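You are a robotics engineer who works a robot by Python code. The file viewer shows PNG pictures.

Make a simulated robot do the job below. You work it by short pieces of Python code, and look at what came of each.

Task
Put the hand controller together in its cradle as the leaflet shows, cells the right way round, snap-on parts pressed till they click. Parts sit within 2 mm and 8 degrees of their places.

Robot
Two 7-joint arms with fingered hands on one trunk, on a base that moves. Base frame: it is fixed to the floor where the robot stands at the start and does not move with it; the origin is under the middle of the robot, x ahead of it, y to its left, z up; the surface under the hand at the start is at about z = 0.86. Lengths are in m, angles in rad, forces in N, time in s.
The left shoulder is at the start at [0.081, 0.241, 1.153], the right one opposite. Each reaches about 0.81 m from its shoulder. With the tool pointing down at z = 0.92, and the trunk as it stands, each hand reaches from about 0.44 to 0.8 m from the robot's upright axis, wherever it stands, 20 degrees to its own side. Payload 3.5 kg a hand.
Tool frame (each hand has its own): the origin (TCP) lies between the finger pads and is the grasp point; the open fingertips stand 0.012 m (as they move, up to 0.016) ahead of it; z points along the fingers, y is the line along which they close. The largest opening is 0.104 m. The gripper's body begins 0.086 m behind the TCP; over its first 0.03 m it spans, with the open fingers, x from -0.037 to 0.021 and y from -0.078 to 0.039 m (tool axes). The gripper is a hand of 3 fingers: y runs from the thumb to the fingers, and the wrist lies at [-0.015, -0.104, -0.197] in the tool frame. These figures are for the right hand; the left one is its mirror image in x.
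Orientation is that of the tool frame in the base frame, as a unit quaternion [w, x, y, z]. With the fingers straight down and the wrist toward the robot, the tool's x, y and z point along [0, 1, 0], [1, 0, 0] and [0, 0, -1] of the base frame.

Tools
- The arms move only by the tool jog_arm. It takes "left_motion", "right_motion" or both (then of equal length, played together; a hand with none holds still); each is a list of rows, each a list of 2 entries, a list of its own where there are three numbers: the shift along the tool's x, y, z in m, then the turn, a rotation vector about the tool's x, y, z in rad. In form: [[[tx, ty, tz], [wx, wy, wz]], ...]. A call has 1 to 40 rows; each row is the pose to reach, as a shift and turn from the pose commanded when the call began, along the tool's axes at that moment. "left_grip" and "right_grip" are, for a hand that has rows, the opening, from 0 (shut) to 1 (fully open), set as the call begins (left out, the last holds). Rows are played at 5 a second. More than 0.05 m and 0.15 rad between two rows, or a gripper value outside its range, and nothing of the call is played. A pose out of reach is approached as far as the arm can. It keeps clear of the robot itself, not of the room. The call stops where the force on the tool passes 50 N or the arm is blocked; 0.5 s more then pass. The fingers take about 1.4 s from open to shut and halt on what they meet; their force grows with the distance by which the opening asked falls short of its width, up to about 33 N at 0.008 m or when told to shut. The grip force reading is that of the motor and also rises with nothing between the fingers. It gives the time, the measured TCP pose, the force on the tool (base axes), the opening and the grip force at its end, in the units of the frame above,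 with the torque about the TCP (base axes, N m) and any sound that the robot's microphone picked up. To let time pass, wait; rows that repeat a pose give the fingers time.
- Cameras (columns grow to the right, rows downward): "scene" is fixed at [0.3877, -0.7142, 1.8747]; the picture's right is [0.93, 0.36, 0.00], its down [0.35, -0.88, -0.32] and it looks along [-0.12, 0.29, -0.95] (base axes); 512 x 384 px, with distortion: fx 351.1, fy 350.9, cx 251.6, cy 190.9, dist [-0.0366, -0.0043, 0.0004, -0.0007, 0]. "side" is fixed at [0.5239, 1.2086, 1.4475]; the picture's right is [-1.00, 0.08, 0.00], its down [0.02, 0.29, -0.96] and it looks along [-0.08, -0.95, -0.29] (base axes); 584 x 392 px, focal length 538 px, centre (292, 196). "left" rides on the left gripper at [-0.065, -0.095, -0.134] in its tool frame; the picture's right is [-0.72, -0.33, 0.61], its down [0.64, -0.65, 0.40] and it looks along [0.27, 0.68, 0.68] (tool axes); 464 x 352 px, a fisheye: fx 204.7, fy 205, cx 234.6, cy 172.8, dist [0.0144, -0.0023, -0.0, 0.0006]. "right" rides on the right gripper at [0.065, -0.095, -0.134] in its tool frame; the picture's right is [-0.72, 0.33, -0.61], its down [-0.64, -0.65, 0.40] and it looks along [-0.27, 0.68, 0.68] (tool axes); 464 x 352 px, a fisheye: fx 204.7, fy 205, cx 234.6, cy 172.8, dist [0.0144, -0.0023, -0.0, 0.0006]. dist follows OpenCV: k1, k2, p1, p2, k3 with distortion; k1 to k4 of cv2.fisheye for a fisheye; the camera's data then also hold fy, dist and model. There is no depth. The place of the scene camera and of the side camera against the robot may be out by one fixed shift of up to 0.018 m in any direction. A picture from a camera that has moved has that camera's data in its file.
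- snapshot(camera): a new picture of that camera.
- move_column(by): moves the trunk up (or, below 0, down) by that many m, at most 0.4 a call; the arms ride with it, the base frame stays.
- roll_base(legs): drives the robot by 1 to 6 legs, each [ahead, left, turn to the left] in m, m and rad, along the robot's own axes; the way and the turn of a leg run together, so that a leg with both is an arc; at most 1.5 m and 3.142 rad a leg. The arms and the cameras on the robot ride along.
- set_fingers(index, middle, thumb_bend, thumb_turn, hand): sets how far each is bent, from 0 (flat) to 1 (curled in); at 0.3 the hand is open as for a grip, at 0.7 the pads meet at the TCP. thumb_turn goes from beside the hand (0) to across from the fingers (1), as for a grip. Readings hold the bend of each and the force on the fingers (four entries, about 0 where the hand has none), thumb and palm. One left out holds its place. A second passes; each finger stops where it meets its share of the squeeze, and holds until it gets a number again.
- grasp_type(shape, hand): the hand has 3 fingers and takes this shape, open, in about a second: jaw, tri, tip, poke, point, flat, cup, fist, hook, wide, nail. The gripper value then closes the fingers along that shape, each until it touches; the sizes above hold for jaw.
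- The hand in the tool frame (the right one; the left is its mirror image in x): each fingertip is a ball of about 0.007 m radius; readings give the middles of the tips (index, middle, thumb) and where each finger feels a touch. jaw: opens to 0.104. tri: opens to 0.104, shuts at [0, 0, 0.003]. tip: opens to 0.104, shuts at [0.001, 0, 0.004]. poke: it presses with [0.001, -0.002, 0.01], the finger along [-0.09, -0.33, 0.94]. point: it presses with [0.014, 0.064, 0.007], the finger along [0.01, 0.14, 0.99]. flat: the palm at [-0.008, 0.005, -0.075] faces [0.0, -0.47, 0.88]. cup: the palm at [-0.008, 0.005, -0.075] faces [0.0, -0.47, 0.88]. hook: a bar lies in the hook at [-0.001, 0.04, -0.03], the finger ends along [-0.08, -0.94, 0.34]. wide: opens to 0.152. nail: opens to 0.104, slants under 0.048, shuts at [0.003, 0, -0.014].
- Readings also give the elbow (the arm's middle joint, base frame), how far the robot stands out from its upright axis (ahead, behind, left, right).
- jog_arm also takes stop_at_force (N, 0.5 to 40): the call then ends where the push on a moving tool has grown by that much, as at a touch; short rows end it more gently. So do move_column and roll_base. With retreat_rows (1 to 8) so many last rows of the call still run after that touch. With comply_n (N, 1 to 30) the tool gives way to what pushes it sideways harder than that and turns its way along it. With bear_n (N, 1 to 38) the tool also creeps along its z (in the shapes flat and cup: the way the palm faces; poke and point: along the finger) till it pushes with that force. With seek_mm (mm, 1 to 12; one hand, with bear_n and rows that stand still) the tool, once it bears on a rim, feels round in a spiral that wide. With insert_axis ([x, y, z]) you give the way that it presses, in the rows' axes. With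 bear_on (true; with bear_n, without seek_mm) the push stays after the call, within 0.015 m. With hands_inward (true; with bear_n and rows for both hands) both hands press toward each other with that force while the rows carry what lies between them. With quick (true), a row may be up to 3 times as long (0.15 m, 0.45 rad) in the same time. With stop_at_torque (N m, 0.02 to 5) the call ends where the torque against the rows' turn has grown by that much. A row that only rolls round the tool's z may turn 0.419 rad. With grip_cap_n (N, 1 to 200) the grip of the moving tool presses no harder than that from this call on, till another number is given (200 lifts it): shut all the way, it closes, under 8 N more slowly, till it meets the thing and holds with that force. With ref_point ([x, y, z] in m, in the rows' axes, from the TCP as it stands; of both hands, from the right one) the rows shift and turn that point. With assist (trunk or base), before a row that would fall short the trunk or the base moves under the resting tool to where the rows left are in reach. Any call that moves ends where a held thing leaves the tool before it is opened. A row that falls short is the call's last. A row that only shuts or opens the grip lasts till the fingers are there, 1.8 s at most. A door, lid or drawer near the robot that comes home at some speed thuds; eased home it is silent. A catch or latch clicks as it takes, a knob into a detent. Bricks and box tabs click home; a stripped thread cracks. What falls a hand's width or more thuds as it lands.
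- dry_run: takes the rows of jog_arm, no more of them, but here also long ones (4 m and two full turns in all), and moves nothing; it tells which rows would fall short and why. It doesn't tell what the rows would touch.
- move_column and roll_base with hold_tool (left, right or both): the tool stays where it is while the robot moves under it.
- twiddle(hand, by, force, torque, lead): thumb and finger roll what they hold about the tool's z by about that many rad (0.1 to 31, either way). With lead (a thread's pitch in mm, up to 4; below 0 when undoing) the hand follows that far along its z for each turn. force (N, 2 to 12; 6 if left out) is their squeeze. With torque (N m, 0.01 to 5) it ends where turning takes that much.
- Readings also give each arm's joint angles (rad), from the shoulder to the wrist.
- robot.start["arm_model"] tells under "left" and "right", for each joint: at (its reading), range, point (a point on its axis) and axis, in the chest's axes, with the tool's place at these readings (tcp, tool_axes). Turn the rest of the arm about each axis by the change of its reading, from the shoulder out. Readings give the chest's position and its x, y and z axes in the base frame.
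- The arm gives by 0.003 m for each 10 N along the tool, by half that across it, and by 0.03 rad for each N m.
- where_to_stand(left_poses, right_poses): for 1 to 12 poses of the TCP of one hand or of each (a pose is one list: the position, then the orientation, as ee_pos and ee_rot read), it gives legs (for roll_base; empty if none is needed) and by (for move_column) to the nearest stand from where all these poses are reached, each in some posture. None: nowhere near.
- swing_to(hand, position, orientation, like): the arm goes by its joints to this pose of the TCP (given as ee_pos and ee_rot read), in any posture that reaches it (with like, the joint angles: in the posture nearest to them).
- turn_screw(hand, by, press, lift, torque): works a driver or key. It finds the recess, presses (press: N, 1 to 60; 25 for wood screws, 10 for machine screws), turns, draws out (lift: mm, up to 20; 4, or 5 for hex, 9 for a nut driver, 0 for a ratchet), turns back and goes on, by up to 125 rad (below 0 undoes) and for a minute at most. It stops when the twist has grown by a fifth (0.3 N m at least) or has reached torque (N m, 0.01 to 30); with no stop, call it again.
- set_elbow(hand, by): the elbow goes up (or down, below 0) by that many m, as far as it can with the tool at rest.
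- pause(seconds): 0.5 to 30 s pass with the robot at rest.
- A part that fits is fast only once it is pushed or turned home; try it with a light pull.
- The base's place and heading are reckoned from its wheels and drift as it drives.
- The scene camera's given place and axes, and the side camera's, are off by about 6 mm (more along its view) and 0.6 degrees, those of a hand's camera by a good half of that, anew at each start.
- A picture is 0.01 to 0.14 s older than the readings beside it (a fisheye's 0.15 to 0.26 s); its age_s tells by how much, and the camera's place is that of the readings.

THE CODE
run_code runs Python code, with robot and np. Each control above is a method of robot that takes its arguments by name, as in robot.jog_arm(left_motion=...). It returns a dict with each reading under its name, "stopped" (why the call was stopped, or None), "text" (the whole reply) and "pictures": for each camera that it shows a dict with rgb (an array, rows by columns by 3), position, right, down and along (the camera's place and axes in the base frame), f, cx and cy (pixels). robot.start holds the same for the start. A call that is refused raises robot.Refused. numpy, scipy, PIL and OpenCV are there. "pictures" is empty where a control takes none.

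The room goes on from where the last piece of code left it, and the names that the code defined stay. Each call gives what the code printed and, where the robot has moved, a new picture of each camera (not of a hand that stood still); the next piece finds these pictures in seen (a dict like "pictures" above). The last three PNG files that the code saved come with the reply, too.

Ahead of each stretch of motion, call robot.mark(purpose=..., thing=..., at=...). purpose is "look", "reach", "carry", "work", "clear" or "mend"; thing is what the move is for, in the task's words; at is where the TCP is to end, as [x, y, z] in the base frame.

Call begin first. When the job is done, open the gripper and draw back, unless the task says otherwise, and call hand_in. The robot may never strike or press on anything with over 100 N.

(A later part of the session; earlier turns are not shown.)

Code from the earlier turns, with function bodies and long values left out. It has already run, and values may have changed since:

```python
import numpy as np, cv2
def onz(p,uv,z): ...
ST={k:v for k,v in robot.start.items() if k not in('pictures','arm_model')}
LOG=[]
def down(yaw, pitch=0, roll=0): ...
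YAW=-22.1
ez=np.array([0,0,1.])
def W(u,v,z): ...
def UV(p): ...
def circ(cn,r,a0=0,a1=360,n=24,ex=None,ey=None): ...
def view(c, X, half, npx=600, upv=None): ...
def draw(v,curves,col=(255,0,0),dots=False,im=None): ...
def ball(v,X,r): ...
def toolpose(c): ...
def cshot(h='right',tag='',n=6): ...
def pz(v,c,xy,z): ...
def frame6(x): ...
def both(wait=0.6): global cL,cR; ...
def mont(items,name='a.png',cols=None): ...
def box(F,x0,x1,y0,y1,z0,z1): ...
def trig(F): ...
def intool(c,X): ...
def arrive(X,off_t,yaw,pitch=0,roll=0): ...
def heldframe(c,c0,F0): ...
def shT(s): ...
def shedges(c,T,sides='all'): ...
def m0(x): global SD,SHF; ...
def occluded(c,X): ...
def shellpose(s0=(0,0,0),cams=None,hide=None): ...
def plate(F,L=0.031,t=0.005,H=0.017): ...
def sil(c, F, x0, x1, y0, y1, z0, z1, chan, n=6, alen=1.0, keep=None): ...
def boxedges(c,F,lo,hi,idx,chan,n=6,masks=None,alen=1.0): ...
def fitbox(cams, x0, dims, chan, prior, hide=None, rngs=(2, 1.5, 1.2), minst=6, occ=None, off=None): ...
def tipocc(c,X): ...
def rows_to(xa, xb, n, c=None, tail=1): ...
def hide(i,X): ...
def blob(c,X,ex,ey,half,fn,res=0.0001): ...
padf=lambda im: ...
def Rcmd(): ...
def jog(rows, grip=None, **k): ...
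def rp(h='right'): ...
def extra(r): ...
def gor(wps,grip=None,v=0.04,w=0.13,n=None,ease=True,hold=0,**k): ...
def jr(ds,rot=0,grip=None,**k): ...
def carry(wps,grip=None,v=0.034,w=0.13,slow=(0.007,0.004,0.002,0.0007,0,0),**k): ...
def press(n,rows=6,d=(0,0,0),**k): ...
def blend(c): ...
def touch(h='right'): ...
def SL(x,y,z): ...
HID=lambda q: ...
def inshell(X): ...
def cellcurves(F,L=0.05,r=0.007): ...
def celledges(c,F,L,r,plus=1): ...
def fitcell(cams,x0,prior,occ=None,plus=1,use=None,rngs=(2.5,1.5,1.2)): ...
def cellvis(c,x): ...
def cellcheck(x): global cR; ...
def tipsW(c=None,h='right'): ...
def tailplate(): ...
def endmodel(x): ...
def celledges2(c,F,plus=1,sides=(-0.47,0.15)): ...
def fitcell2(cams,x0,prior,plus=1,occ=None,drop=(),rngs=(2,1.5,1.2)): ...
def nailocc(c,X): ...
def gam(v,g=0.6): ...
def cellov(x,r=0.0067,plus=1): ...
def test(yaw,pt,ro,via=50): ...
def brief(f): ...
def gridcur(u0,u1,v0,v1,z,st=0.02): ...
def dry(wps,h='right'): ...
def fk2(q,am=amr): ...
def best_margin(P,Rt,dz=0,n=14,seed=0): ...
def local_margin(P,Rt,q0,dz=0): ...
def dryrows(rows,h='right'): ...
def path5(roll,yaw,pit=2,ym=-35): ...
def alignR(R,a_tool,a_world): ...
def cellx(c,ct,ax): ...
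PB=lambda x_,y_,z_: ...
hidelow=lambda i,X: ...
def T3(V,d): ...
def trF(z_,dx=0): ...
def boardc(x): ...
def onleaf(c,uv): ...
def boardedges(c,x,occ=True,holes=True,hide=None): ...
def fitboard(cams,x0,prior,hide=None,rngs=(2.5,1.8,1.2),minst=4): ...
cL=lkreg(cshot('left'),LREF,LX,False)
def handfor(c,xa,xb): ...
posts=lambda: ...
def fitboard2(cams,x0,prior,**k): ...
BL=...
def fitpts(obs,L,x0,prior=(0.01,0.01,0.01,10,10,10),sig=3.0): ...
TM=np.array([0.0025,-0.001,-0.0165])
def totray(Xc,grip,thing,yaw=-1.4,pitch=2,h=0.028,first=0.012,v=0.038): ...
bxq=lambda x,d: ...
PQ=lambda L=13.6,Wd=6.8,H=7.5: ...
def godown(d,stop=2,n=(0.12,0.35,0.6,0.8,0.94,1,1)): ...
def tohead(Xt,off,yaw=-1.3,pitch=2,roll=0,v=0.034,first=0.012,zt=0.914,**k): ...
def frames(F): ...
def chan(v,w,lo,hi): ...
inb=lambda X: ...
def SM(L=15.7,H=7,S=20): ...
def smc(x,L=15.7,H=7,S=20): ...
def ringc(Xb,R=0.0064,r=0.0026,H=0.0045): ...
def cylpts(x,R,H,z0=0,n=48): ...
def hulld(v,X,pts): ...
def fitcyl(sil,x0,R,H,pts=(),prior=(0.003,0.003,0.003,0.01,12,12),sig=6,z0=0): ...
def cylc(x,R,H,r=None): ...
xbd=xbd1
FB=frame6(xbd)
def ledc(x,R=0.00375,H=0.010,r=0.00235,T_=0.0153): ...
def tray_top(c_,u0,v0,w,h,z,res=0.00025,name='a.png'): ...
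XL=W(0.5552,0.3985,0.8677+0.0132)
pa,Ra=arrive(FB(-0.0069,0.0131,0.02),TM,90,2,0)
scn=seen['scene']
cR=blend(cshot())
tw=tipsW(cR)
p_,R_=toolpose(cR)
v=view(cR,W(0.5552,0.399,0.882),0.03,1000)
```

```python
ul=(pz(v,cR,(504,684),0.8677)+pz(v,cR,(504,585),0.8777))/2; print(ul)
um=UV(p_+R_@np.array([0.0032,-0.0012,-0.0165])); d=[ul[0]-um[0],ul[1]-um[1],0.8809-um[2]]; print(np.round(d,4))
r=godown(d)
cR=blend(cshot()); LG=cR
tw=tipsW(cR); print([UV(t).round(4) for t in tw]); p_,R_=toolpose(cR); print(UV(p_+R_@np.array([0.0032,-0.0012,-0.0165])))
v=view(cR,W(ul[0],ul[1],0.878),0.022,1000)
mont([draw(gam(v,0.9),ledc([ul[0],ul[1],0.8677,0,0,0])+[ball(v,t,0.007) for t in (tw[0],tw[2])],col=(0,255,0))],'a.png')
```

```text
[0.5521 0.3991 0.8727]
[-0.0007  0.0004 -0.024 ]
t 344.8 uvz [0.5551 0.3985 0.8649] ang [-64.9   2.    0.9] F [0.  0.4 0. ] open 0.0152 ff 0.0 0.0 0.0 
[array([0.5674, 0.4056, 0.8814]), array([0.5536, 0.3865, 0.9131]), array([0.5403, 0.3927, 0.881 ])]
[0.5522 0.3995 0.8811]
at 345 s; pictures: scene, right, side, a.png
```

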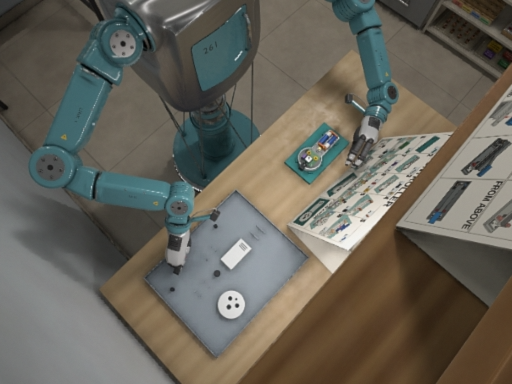

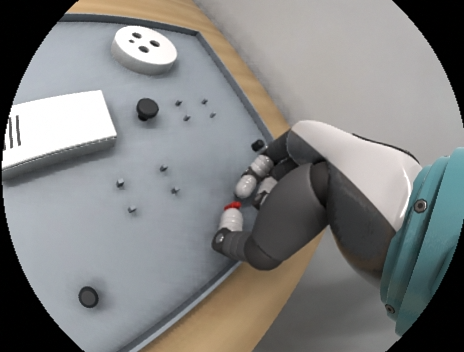

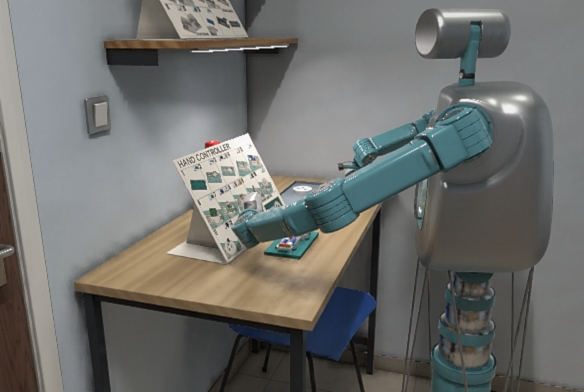

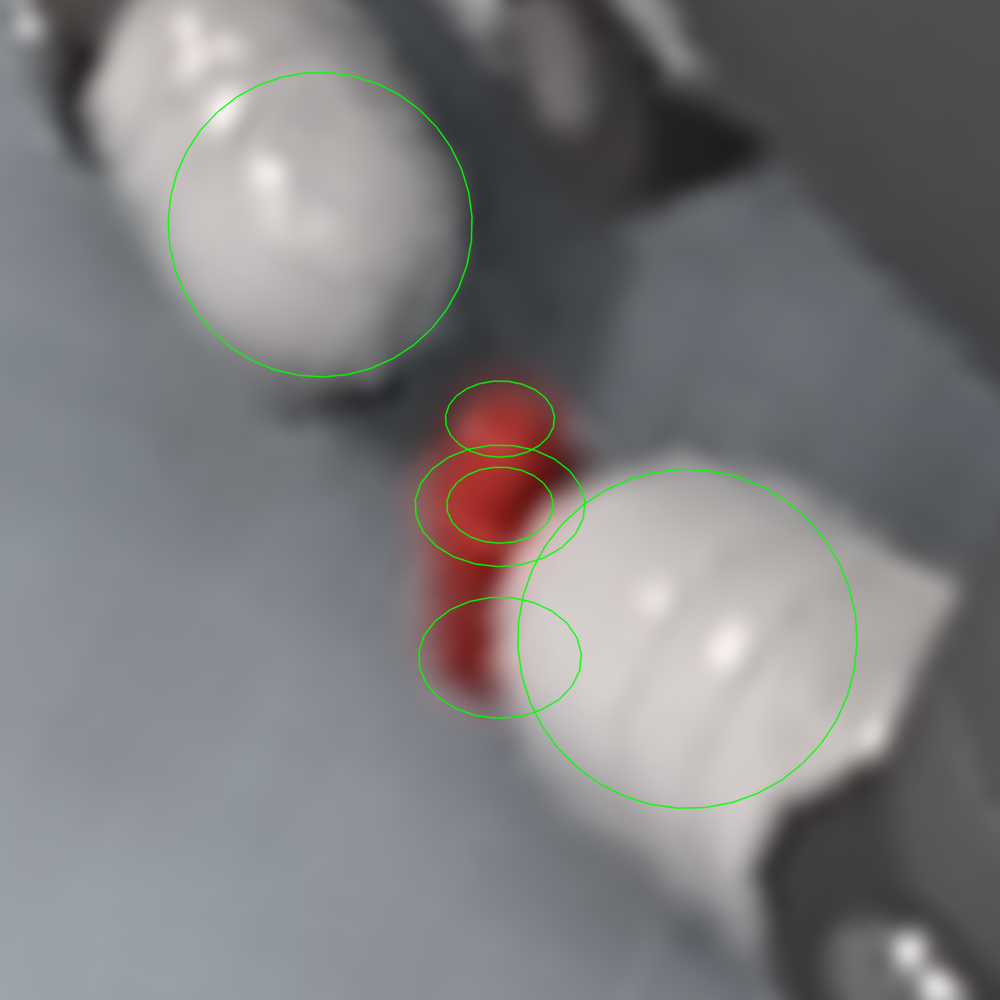

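```python
r=jr([(0,0,0)]*5,grip=0.0,grip_cap_n=5)
touch()
cR=blend(cshot()); LG2=cR
tw=tipsW(cR); print([UV(t).round(4) for t in tw]); p_,R_=toolpose(cR); print(UV(p_+R_@np.array([0.0032,-0.0012,-0.0165])))
v=view(cR,W(ul[0],ul[1],0.878),0.022,1000)
mont([draw(gam(v,0.9),ledc([ul[0],ul[1],0.8677,0,0,0]),col=(0,255,0))],'a.png')
```

```text
t 346.6 uvz [0.555  0.3986 0.8653] ang [-64.8   1.9   1. ] F [-0.3 -0.3  0.9] open 0.0038 ff 1.9 0.1 2.2 
   touch [[0.0011, 0.0017, -0.0078], None, [0.0008, -0.0054, -0.0105]] tips [0.0036, 0.0072, -0.0144] [0.003, -0.0111, -0.0153] 
[array([0.5594, 0.4035, 0.8816]), array([0.5542, 0.3872, 0.9194]), array([0.5431, 0.3951, 0.8818])]
[0.552  0.3995 0.8814]
at 347 s; pictures: scene, right, side, a.png
```

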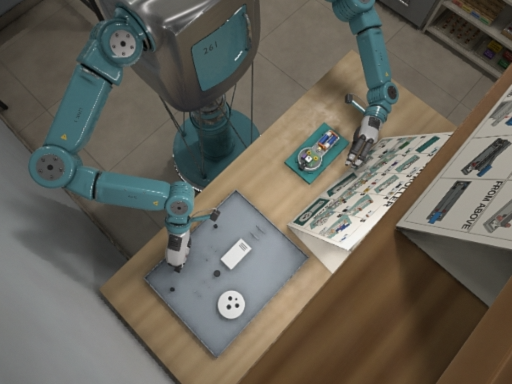

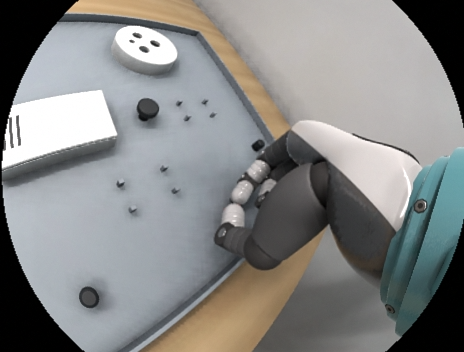

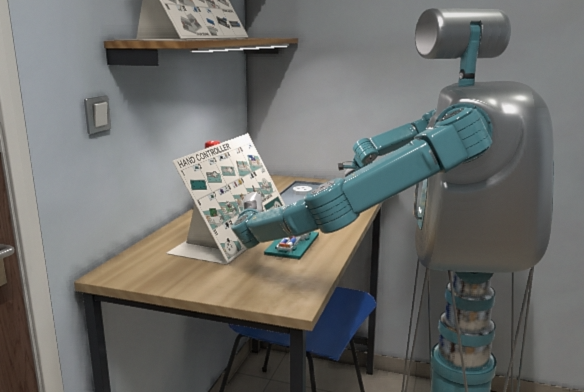

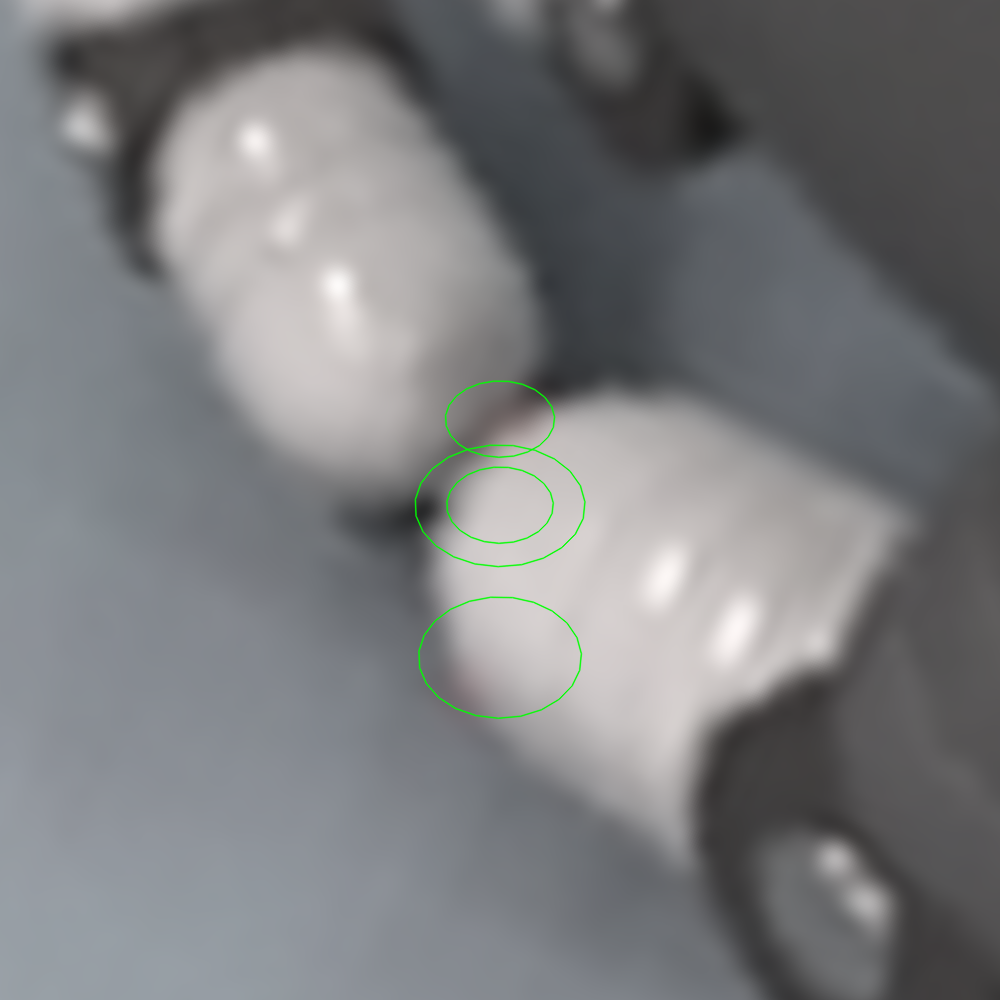

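```python
robot.mark(purpose='carry',thing='red LED',at=[float(a) for a in FB(-0.017,0.0,-0.002)])
r=jr([(0,0,0.002),(0,0,0.006),(0,0,0.012),(0,0,0.018),(0,0,0.021),(0,0,0.022),(0,0,0.022)])
touch()
cR=blend(cshot()); LG3=cR
p_,R_=toolpose(cR); offl=np.array([0.0022,-0.0018,-0.003]); Xb=p_+R_@offl
v=view(cR,Xb+ez*0.008,0.016,900); v2=view(cR,W(ul[0],ul[1],0.875),0.03,900)
mont([draw(gam(v,0.8),ledc([*UV(Xb),0,0,0]),col=(0,255,0)),gam(v2,0.8)],'a.png',cols=2)
```

```text
t 348.1 uvz [0.5554 0.3994 0.8874] ang [-64.8   1.9   1. ] F [ 0.2 -0.   0.1] open 0.0036 ff 1.6 0.1 1.6 
   touch [[0.0014, 0.0011, -0.0073], None, [0.002, -0.0067, -0.01]] tips [0.0036, 0.0072, -0.0144] [0.003, -0.0111, -0.0153]
at 348 s; pictures: scene, right, side, a.png
```

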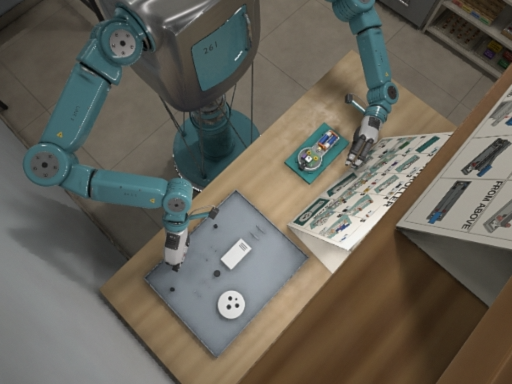

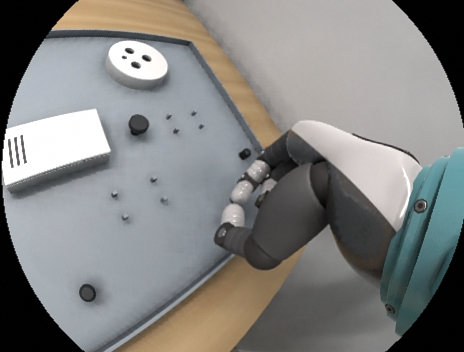

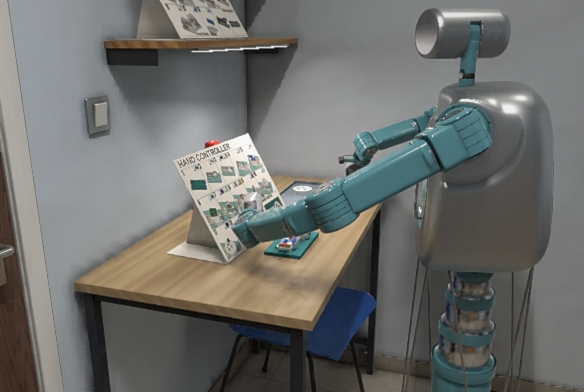

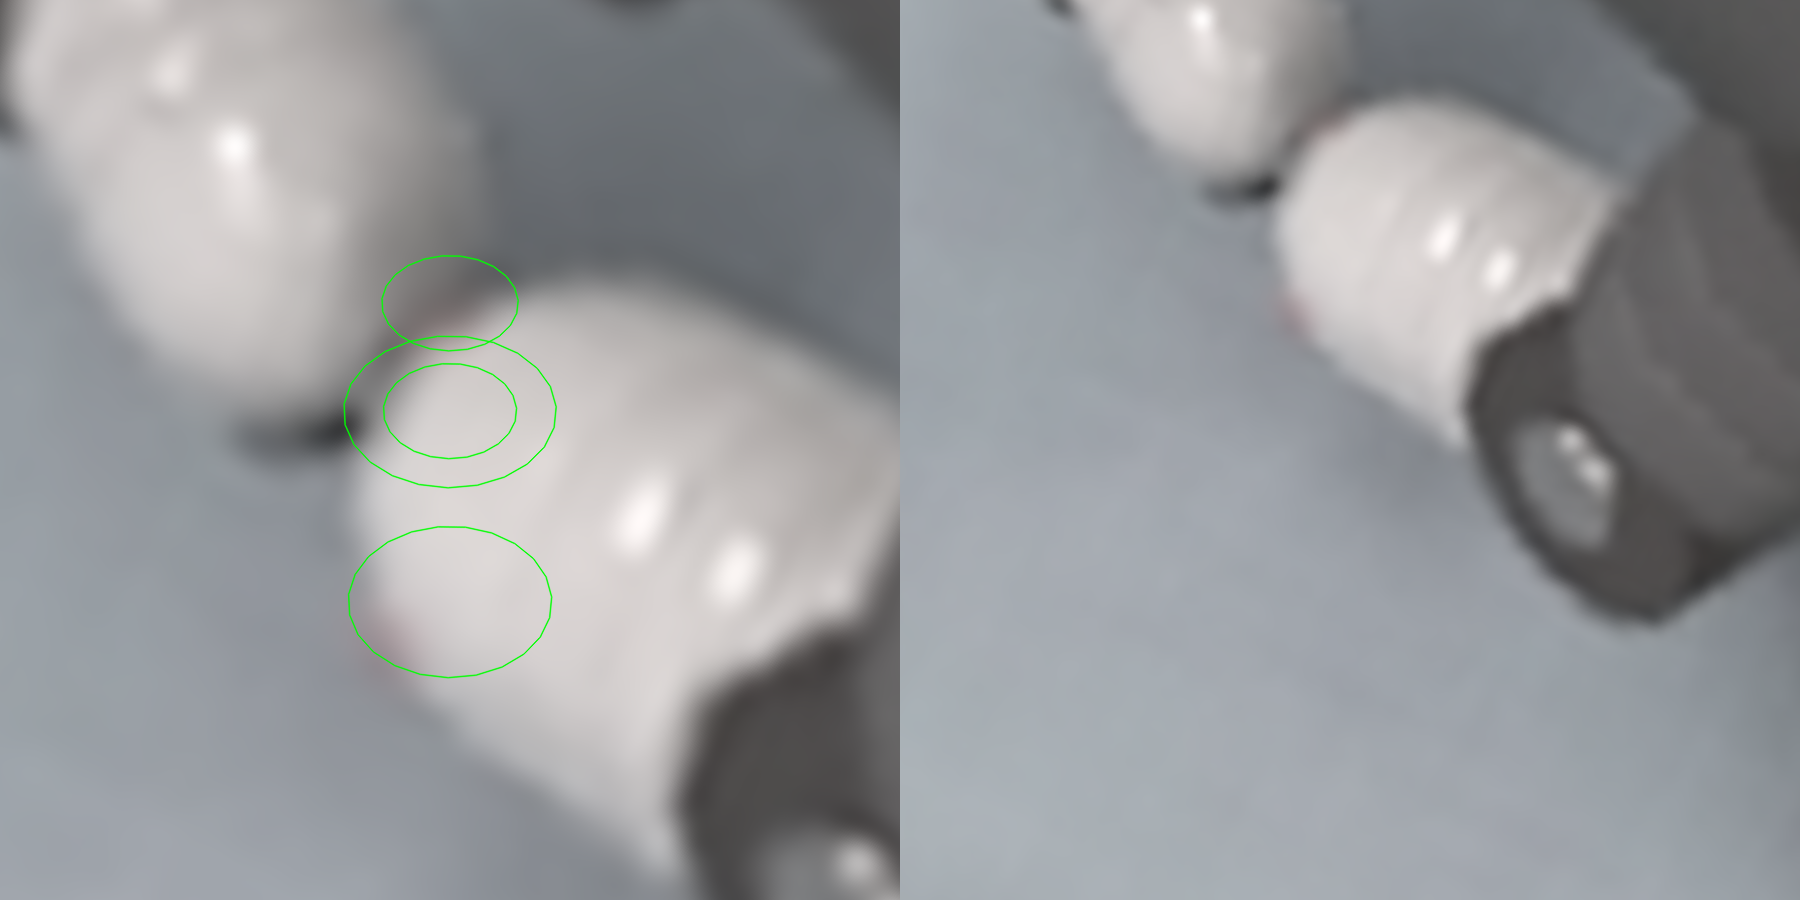

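```python
r=tohead(FB(-0.017,0.0,0.0105),offl,yaw=-1,pitch=1,roll=2,first=0.008,v=0.034,zt=0.921)
touch(); both(0)
p_,R_=toolpose(cR); Xb=p_+R_@offl; print(inb(Xb))
vR=view(cR,FB(-0.017,0.0,0.011),0.02,900); vL=view(cL,FB(-0.017,0.0,0.011),0.018,900)
cur=ledc([*UV(Xb),0,0,0])+[circ(FB(-0.017,0.0001,0.0058),0.0015),circ(FB(-0.017,0.0001,0),0.0015)]
mont([gam(vR,0.8),gam(vL,0.8),draw(gam(vR,0.8),cur,col=(0,255,0)),draw(gam(vL,0.8),cur,col=(0,255,0))],'a.png',cols=2)
```

```text
t 352.8 uvz [0.0798 0.4727 0.8963] ang [-1.4 -2.   1.2] F [-0.1 -0.2 -0.4] open 0.0018 ff 3.1 0.0 3.1 
   touch [[0.0009, 0.0006, -0.0078], None, [0.0013, -0.0069, -0.0081]] tips [0.004, 0.0065, -0.013] [0.0028, -0.011, -0.0147] 
reg n 47 rms px 0.07 d [-1.2  0.5  0.4 -1.1 -0.1  0.6] tcp [0.0792 0.4721 0.8964]
   reg ang [-1.37 -2.03  1.09] cam [0.0797 0.4727 0.8976]
[-15.3242  -0.4294   9.3722]
at 353 s; pictures: scene, right, side, a.png
```

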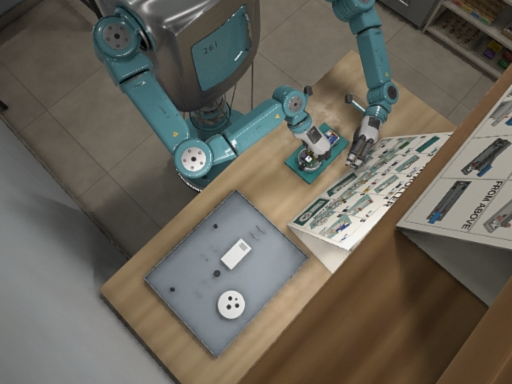

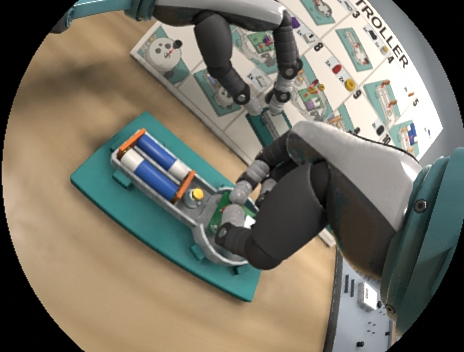

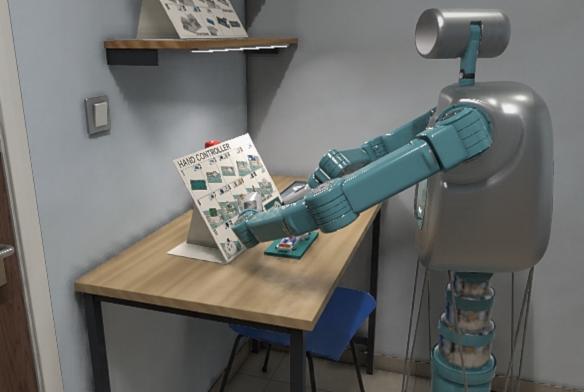

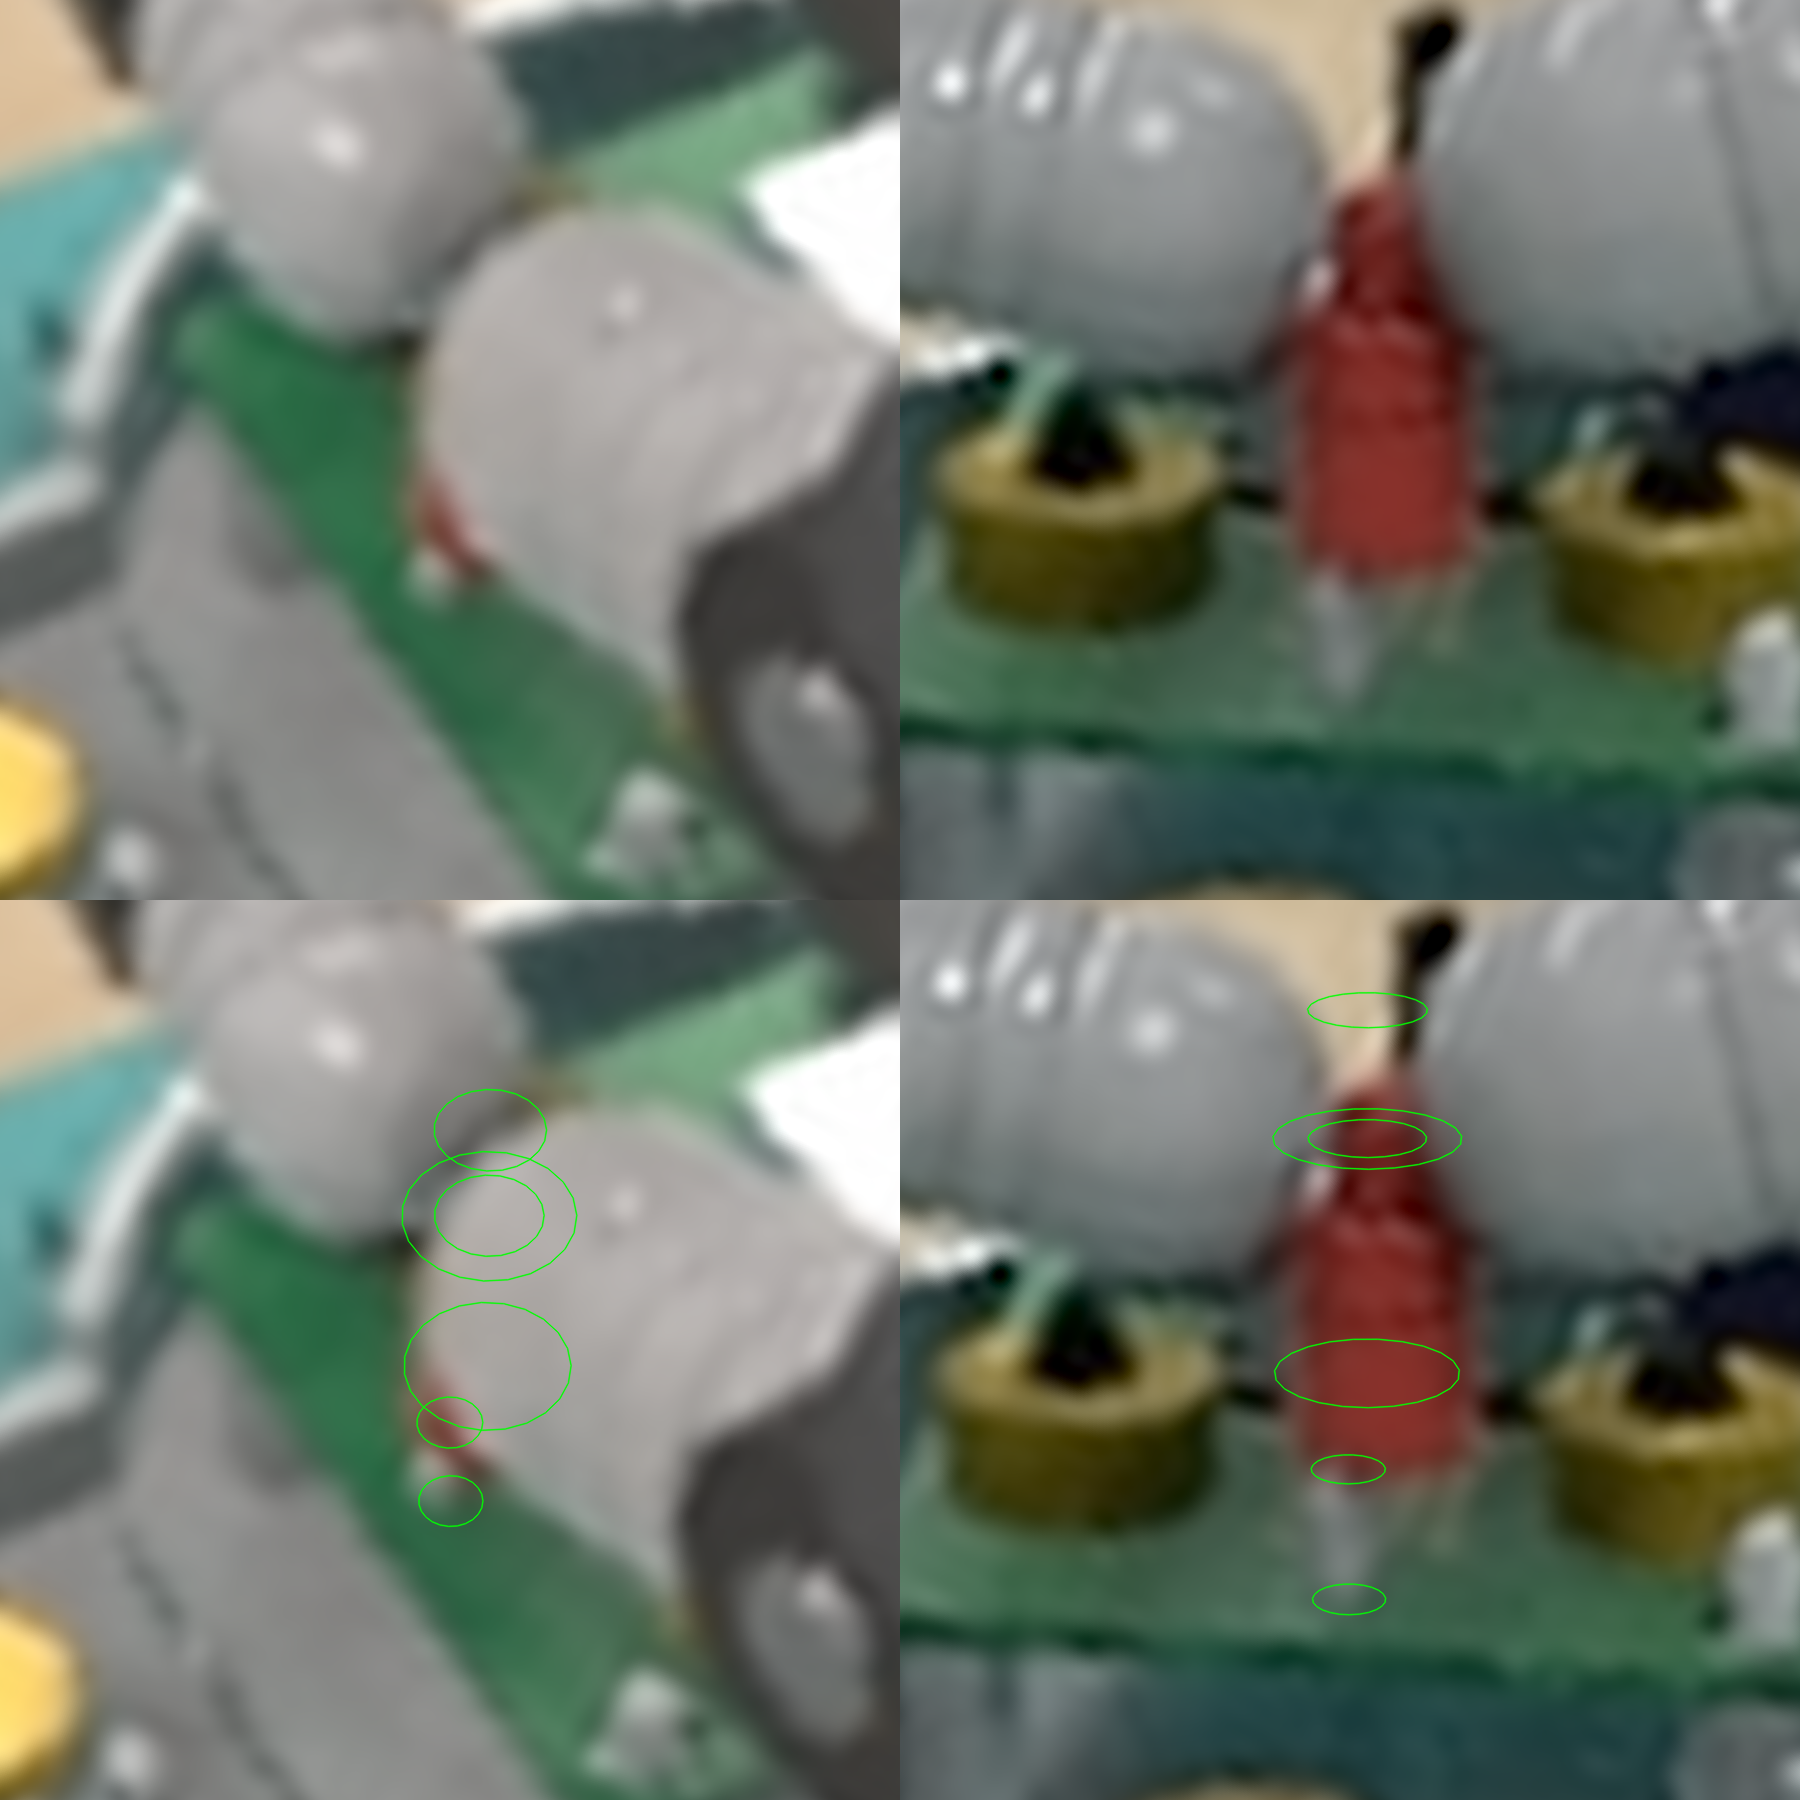

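```python
xbd1=fitpts([(vR,dict(FL=(172,335),ledb=(434,582),hNL=(640,850))),(vL,dict(ledb=(443,692),pFt=(180,400),pNt=(782,425)))],BL,xbd,prior=(0.003,0.003,0.0003,1,0.1,0.1),sig=6)
FB1=frame6(xbd1); print(inb(FB1(-0.017,0.0001,0)))
xl=fitcyl([(vR,[(413,490),(418,530),(440,558),(470,577),(490,580)]),(vL,[(393,380),(392,460),(394,540),(578,380),(578,460),(578,540),(490,586),(440,580),(540,578)])],[*UV(Xb-ez*0.003),0,0,0],0.00375,0.010,pts=[(vL,(-0.00375,0,0.010),(480,350)),(vL,(0,0,0.0153),(478,190))],prior=(0.003,0.003,0.003,0.01,6,6))
cur=ledc(xl)+[circ(FB1(-0.017,0.0001,0.0058),0.0015),circ(FB1(-0.017,0.0001,0),0.0015)]
mont([draw(gam(vR,0.8),cur,col=(0,255,0)),draw(gam(vL,0.8),cur,col=(0,255,0))],'a.png',cols=2)
```

```text
pts fit [ 0.0929  0.4706  0.8902 -2.0328 -0.3666 -0.2931] res [-7, -4, 18, 6, 2, 4, -6, 0, -5, -5, 3, 3]
[-16.5824   0.6414   0.0639]
cyl fit [ 0.0774  0.4695  0.8961  0.     -1.4261 -0.3831] inb [-15.   -1.1   6.1] res [-5, -2, 4, 3, 4, 2, 0, 1, 0, -1, -1, -3, -1, -2, -8, 1, 5, 1]
at 353 s; pictures: a.png
```

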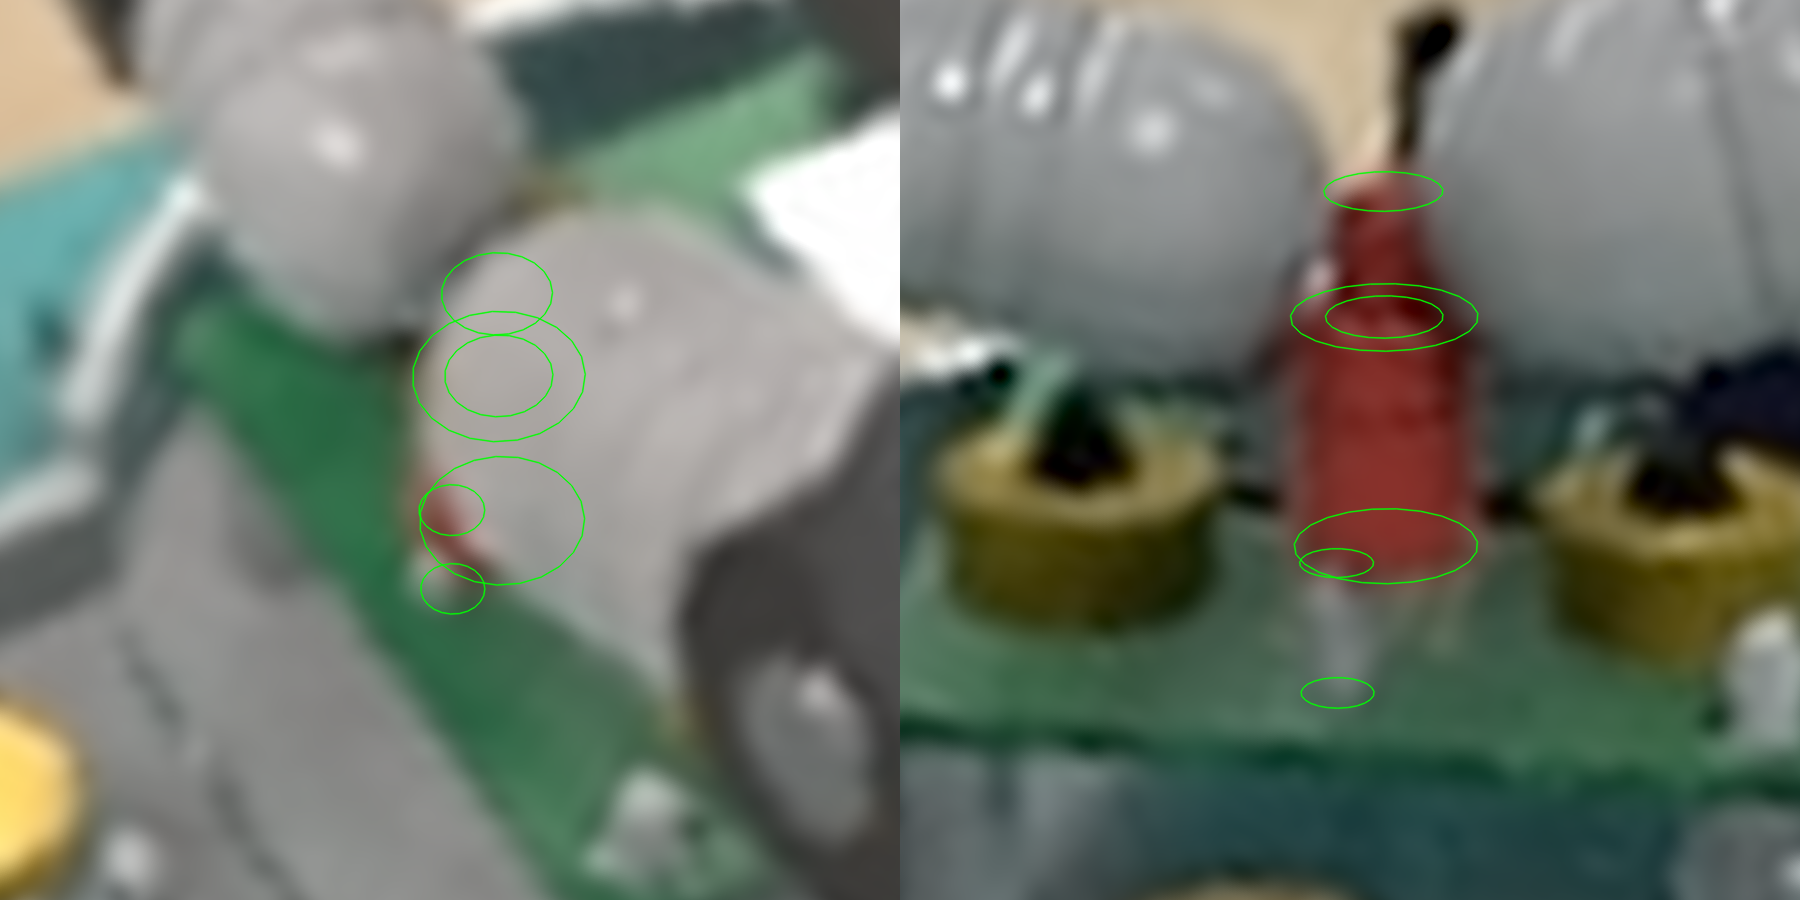

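```python
LC0=cR; xl0=xl.copy()
r=jr([(-0.0006,0.0005,0.0009),(-0.0015,0.0012,0.001),(-0.0016,0.0013,0.0008),(-0.0016,0.0013,0.0008)],stop_at_force=1.5)
touch(); both(0)
xl=heldframe(cR,LC0,frame6(xl0)); print(inb(W(*xl[:3])))
vR=view(cR,FB(-0.017,0.0,0.006),0.014,900); vL=view(cL,FB(-0.017,0.0,0.009),0.014,900)
cur=ledc(xl)+[circ(FB(-0.0168,0.0004,0.0058),0.0015),circ(FB(-0.0168,0.0004,0),0.0015)]
mont([gam(vR,0.8),gam(vL,0.8),draw(gam(vR,0.8),cur,col=(0,255,0)),draw(gam(vL,0.8),cur,col=(0,255,0))],'a.png',cols=2)
```

```text
t 353.8 uvz [0.077  0.4722 0.8975] ang [-1.4 -2.   1.2] F [-0.3  0.5  0.2] open 0.0018 ff 3.1 0.1 3.1 
   touch [[0.0014, 0.0024, -0.0072], None, [0.0009, -0.0052, -0.0077]] tips [0.004, 0.0065, -0.013] [0.0028, -0.011, -0.0147] 
reg n 48 rms px 0.09 d [ 0.5 -1.   0.7 -0.9  0.4  0.1] tcp [0.0771 0.4727 0.8973]
   reg ang [-1.42 -2.02  1.1 ] cam [0.077  0.4715 0.8971]
[-17.1163  -0.5387   7.0226]
at 354 s; pictures: scene, side, a.png
```

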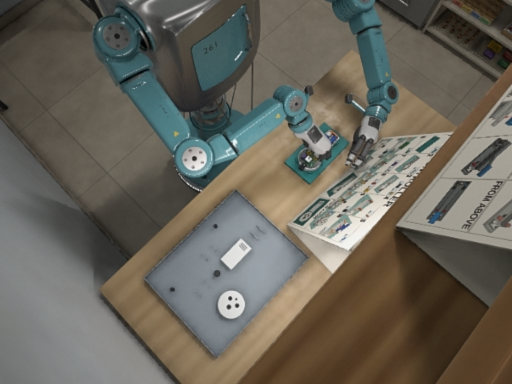

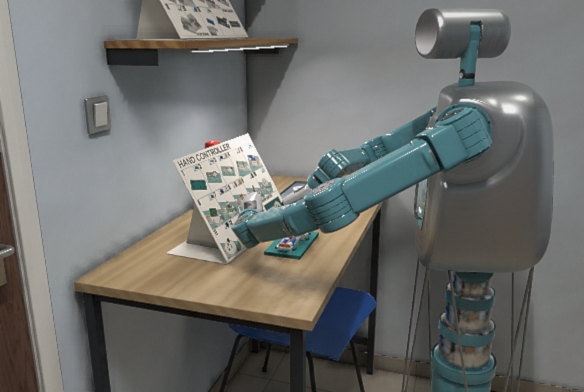

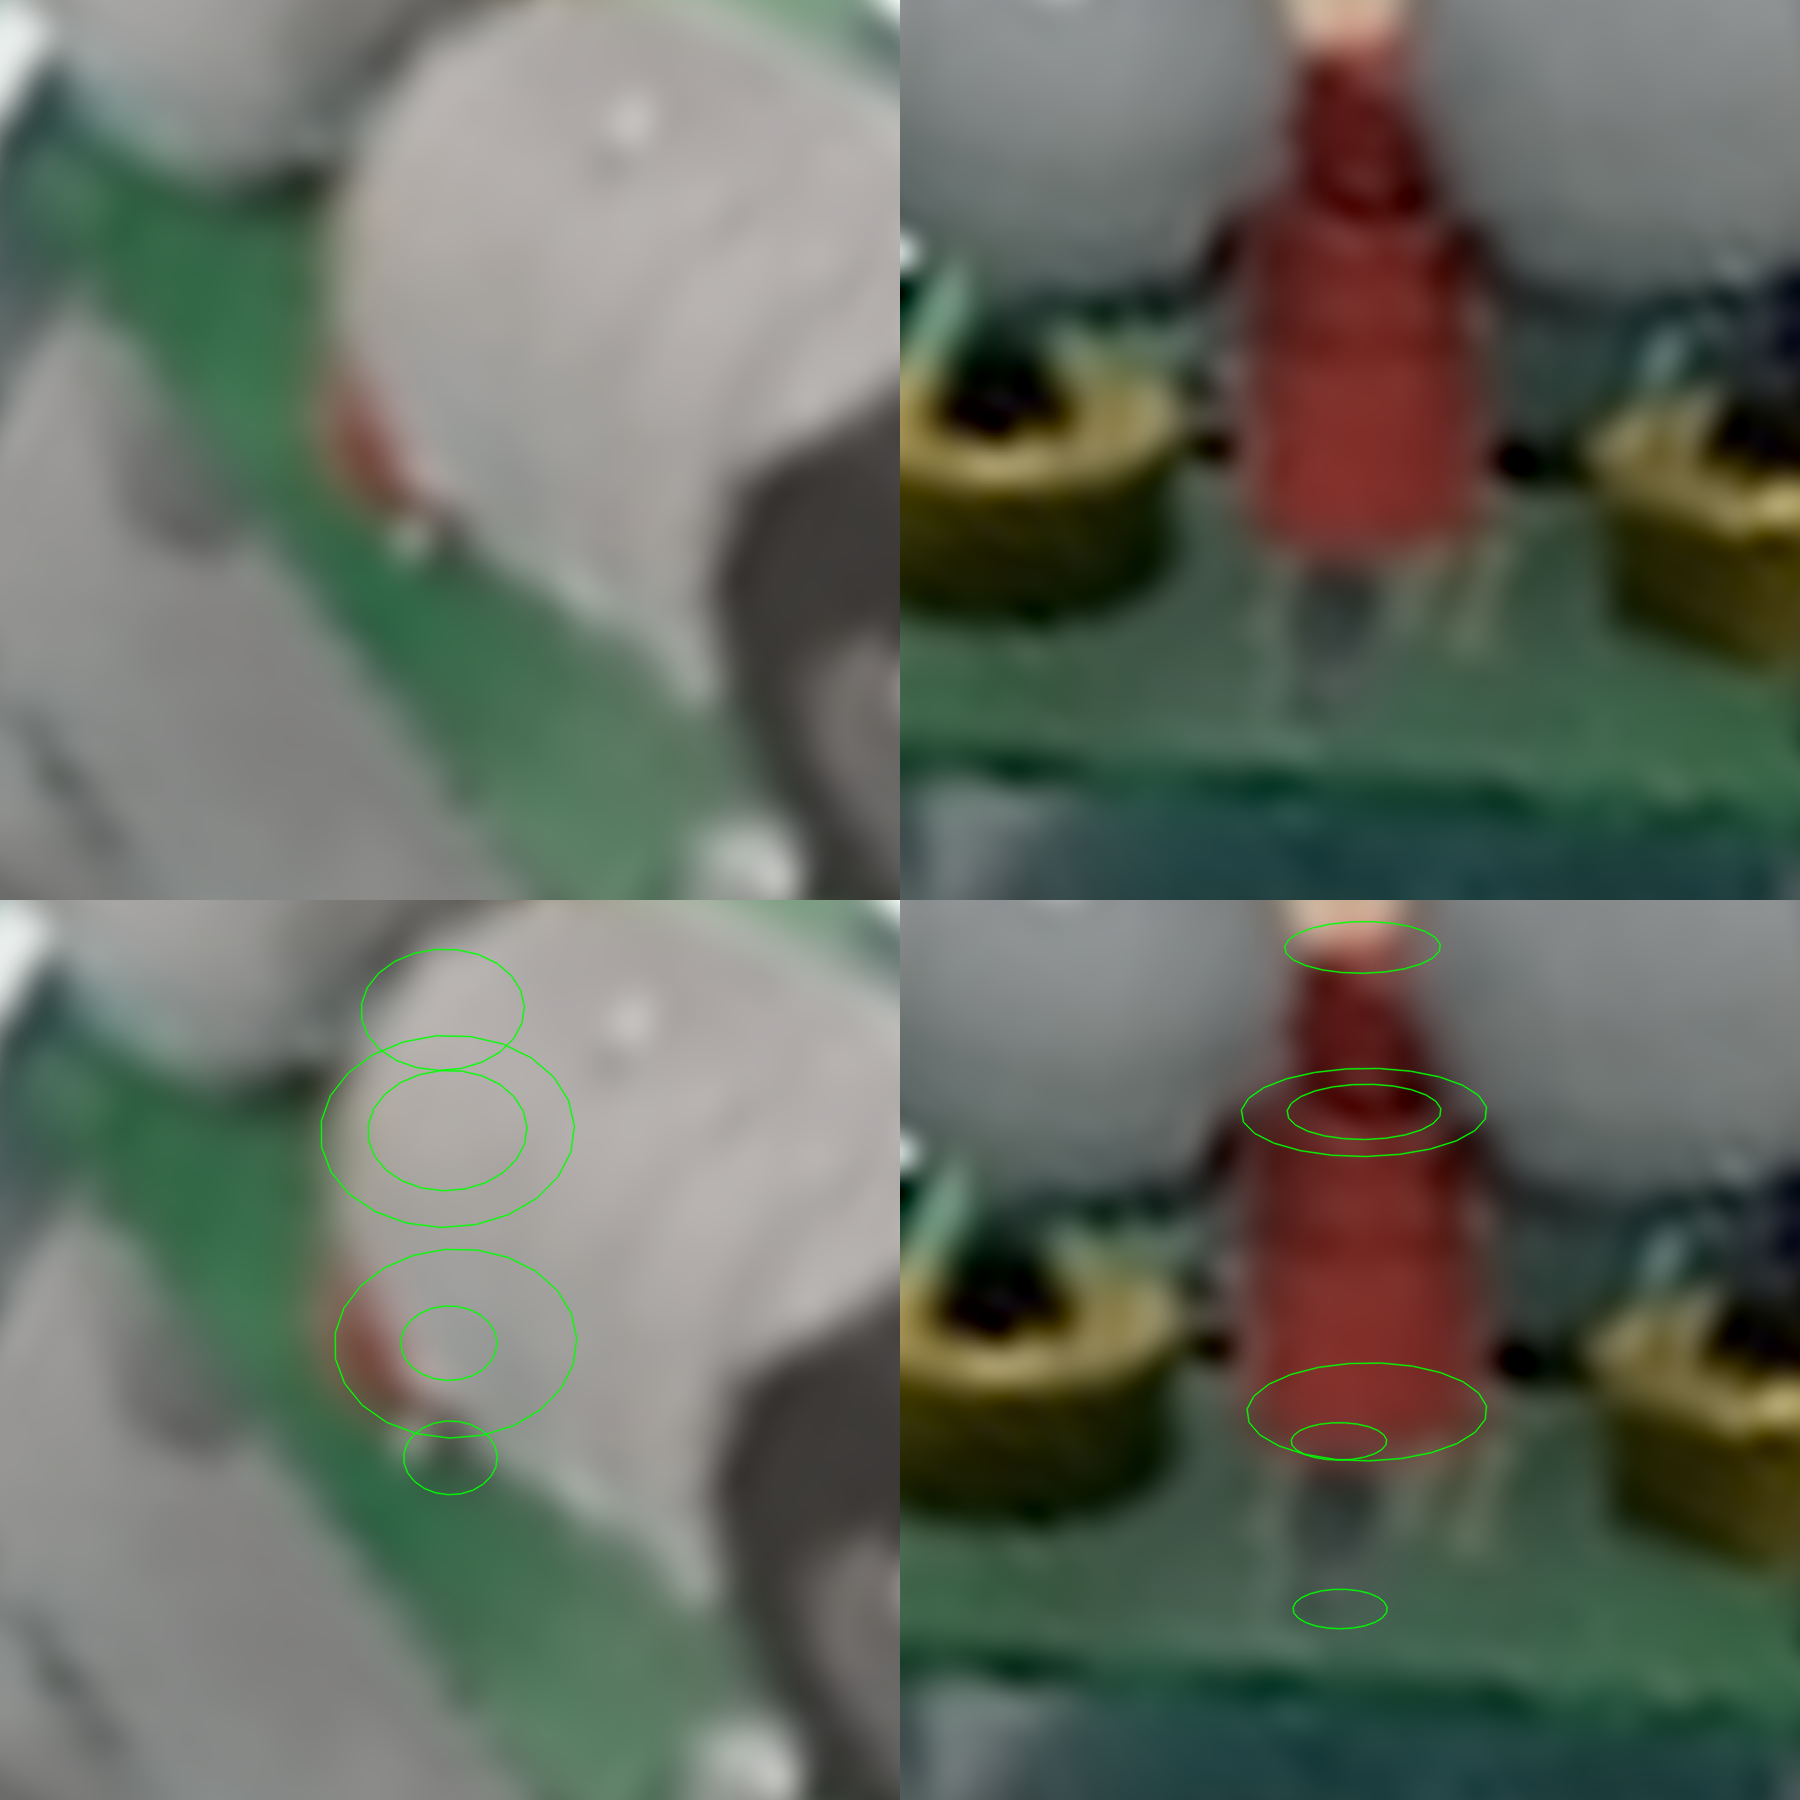

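```python
r=jr([(0.0002,0.0007,-0.0001),(0.0002,0.0007,-0.001),(0.0001,0.0006,-0.0024),(0.0001,0.0005,-0.0038),(0.0001,0.0005,-0.0048),(0.0001,0.0005,-0.005)],stop_at_force=1.6)
touch(); both(0)
xl=heldframe(cR,LC0,frame6(xl0)); print(inb(W(*xl[:3])))
vR=view(cR,FB(-0.017,0.0,0.006),0.018,900); vL=view(cL,FB(-0.017,0.0,0.009),0.018,900)
cur=ledc(xl)+[circ(FB(-0.0168,0.0004,0),0.00375)]
mont([gam(vR,0.8),gam(vL,0.8),draw(gam(vR,0.8),cur,col=(0,255,0)),draw(gam(vL,0.8),cur,col=(0,255,0))],'a.png',cols=2)
```

```text
t 355.3 uvz [0.0776 0.4741 0.8923] ang [-1.4 -2.   1.2] F [-0.2 -0.5  0. ] open 0.0018 ff 3.1 0.0 3.0 
   touch [[0.0016, 0.0011, -0.0075], None, [0.0017, -0.0057, -0.0072]] tips [0.004, 0.0065, -0.013] [0.0028, -0.011, -0.0147] 
reg n 47 rms px 0.07 d [-0.1 -1.2  0.5 -1.1  1.4 -0.7] tcp [0.0775 0.4742 0.8923]
   reg ang [-1.38 -2.02  1.13] cam [0.0778 0.4731 0.8921]
[-16.8109   0.9182   2.0547]
at 355 s; pictures: scene, right, side, a.png
```

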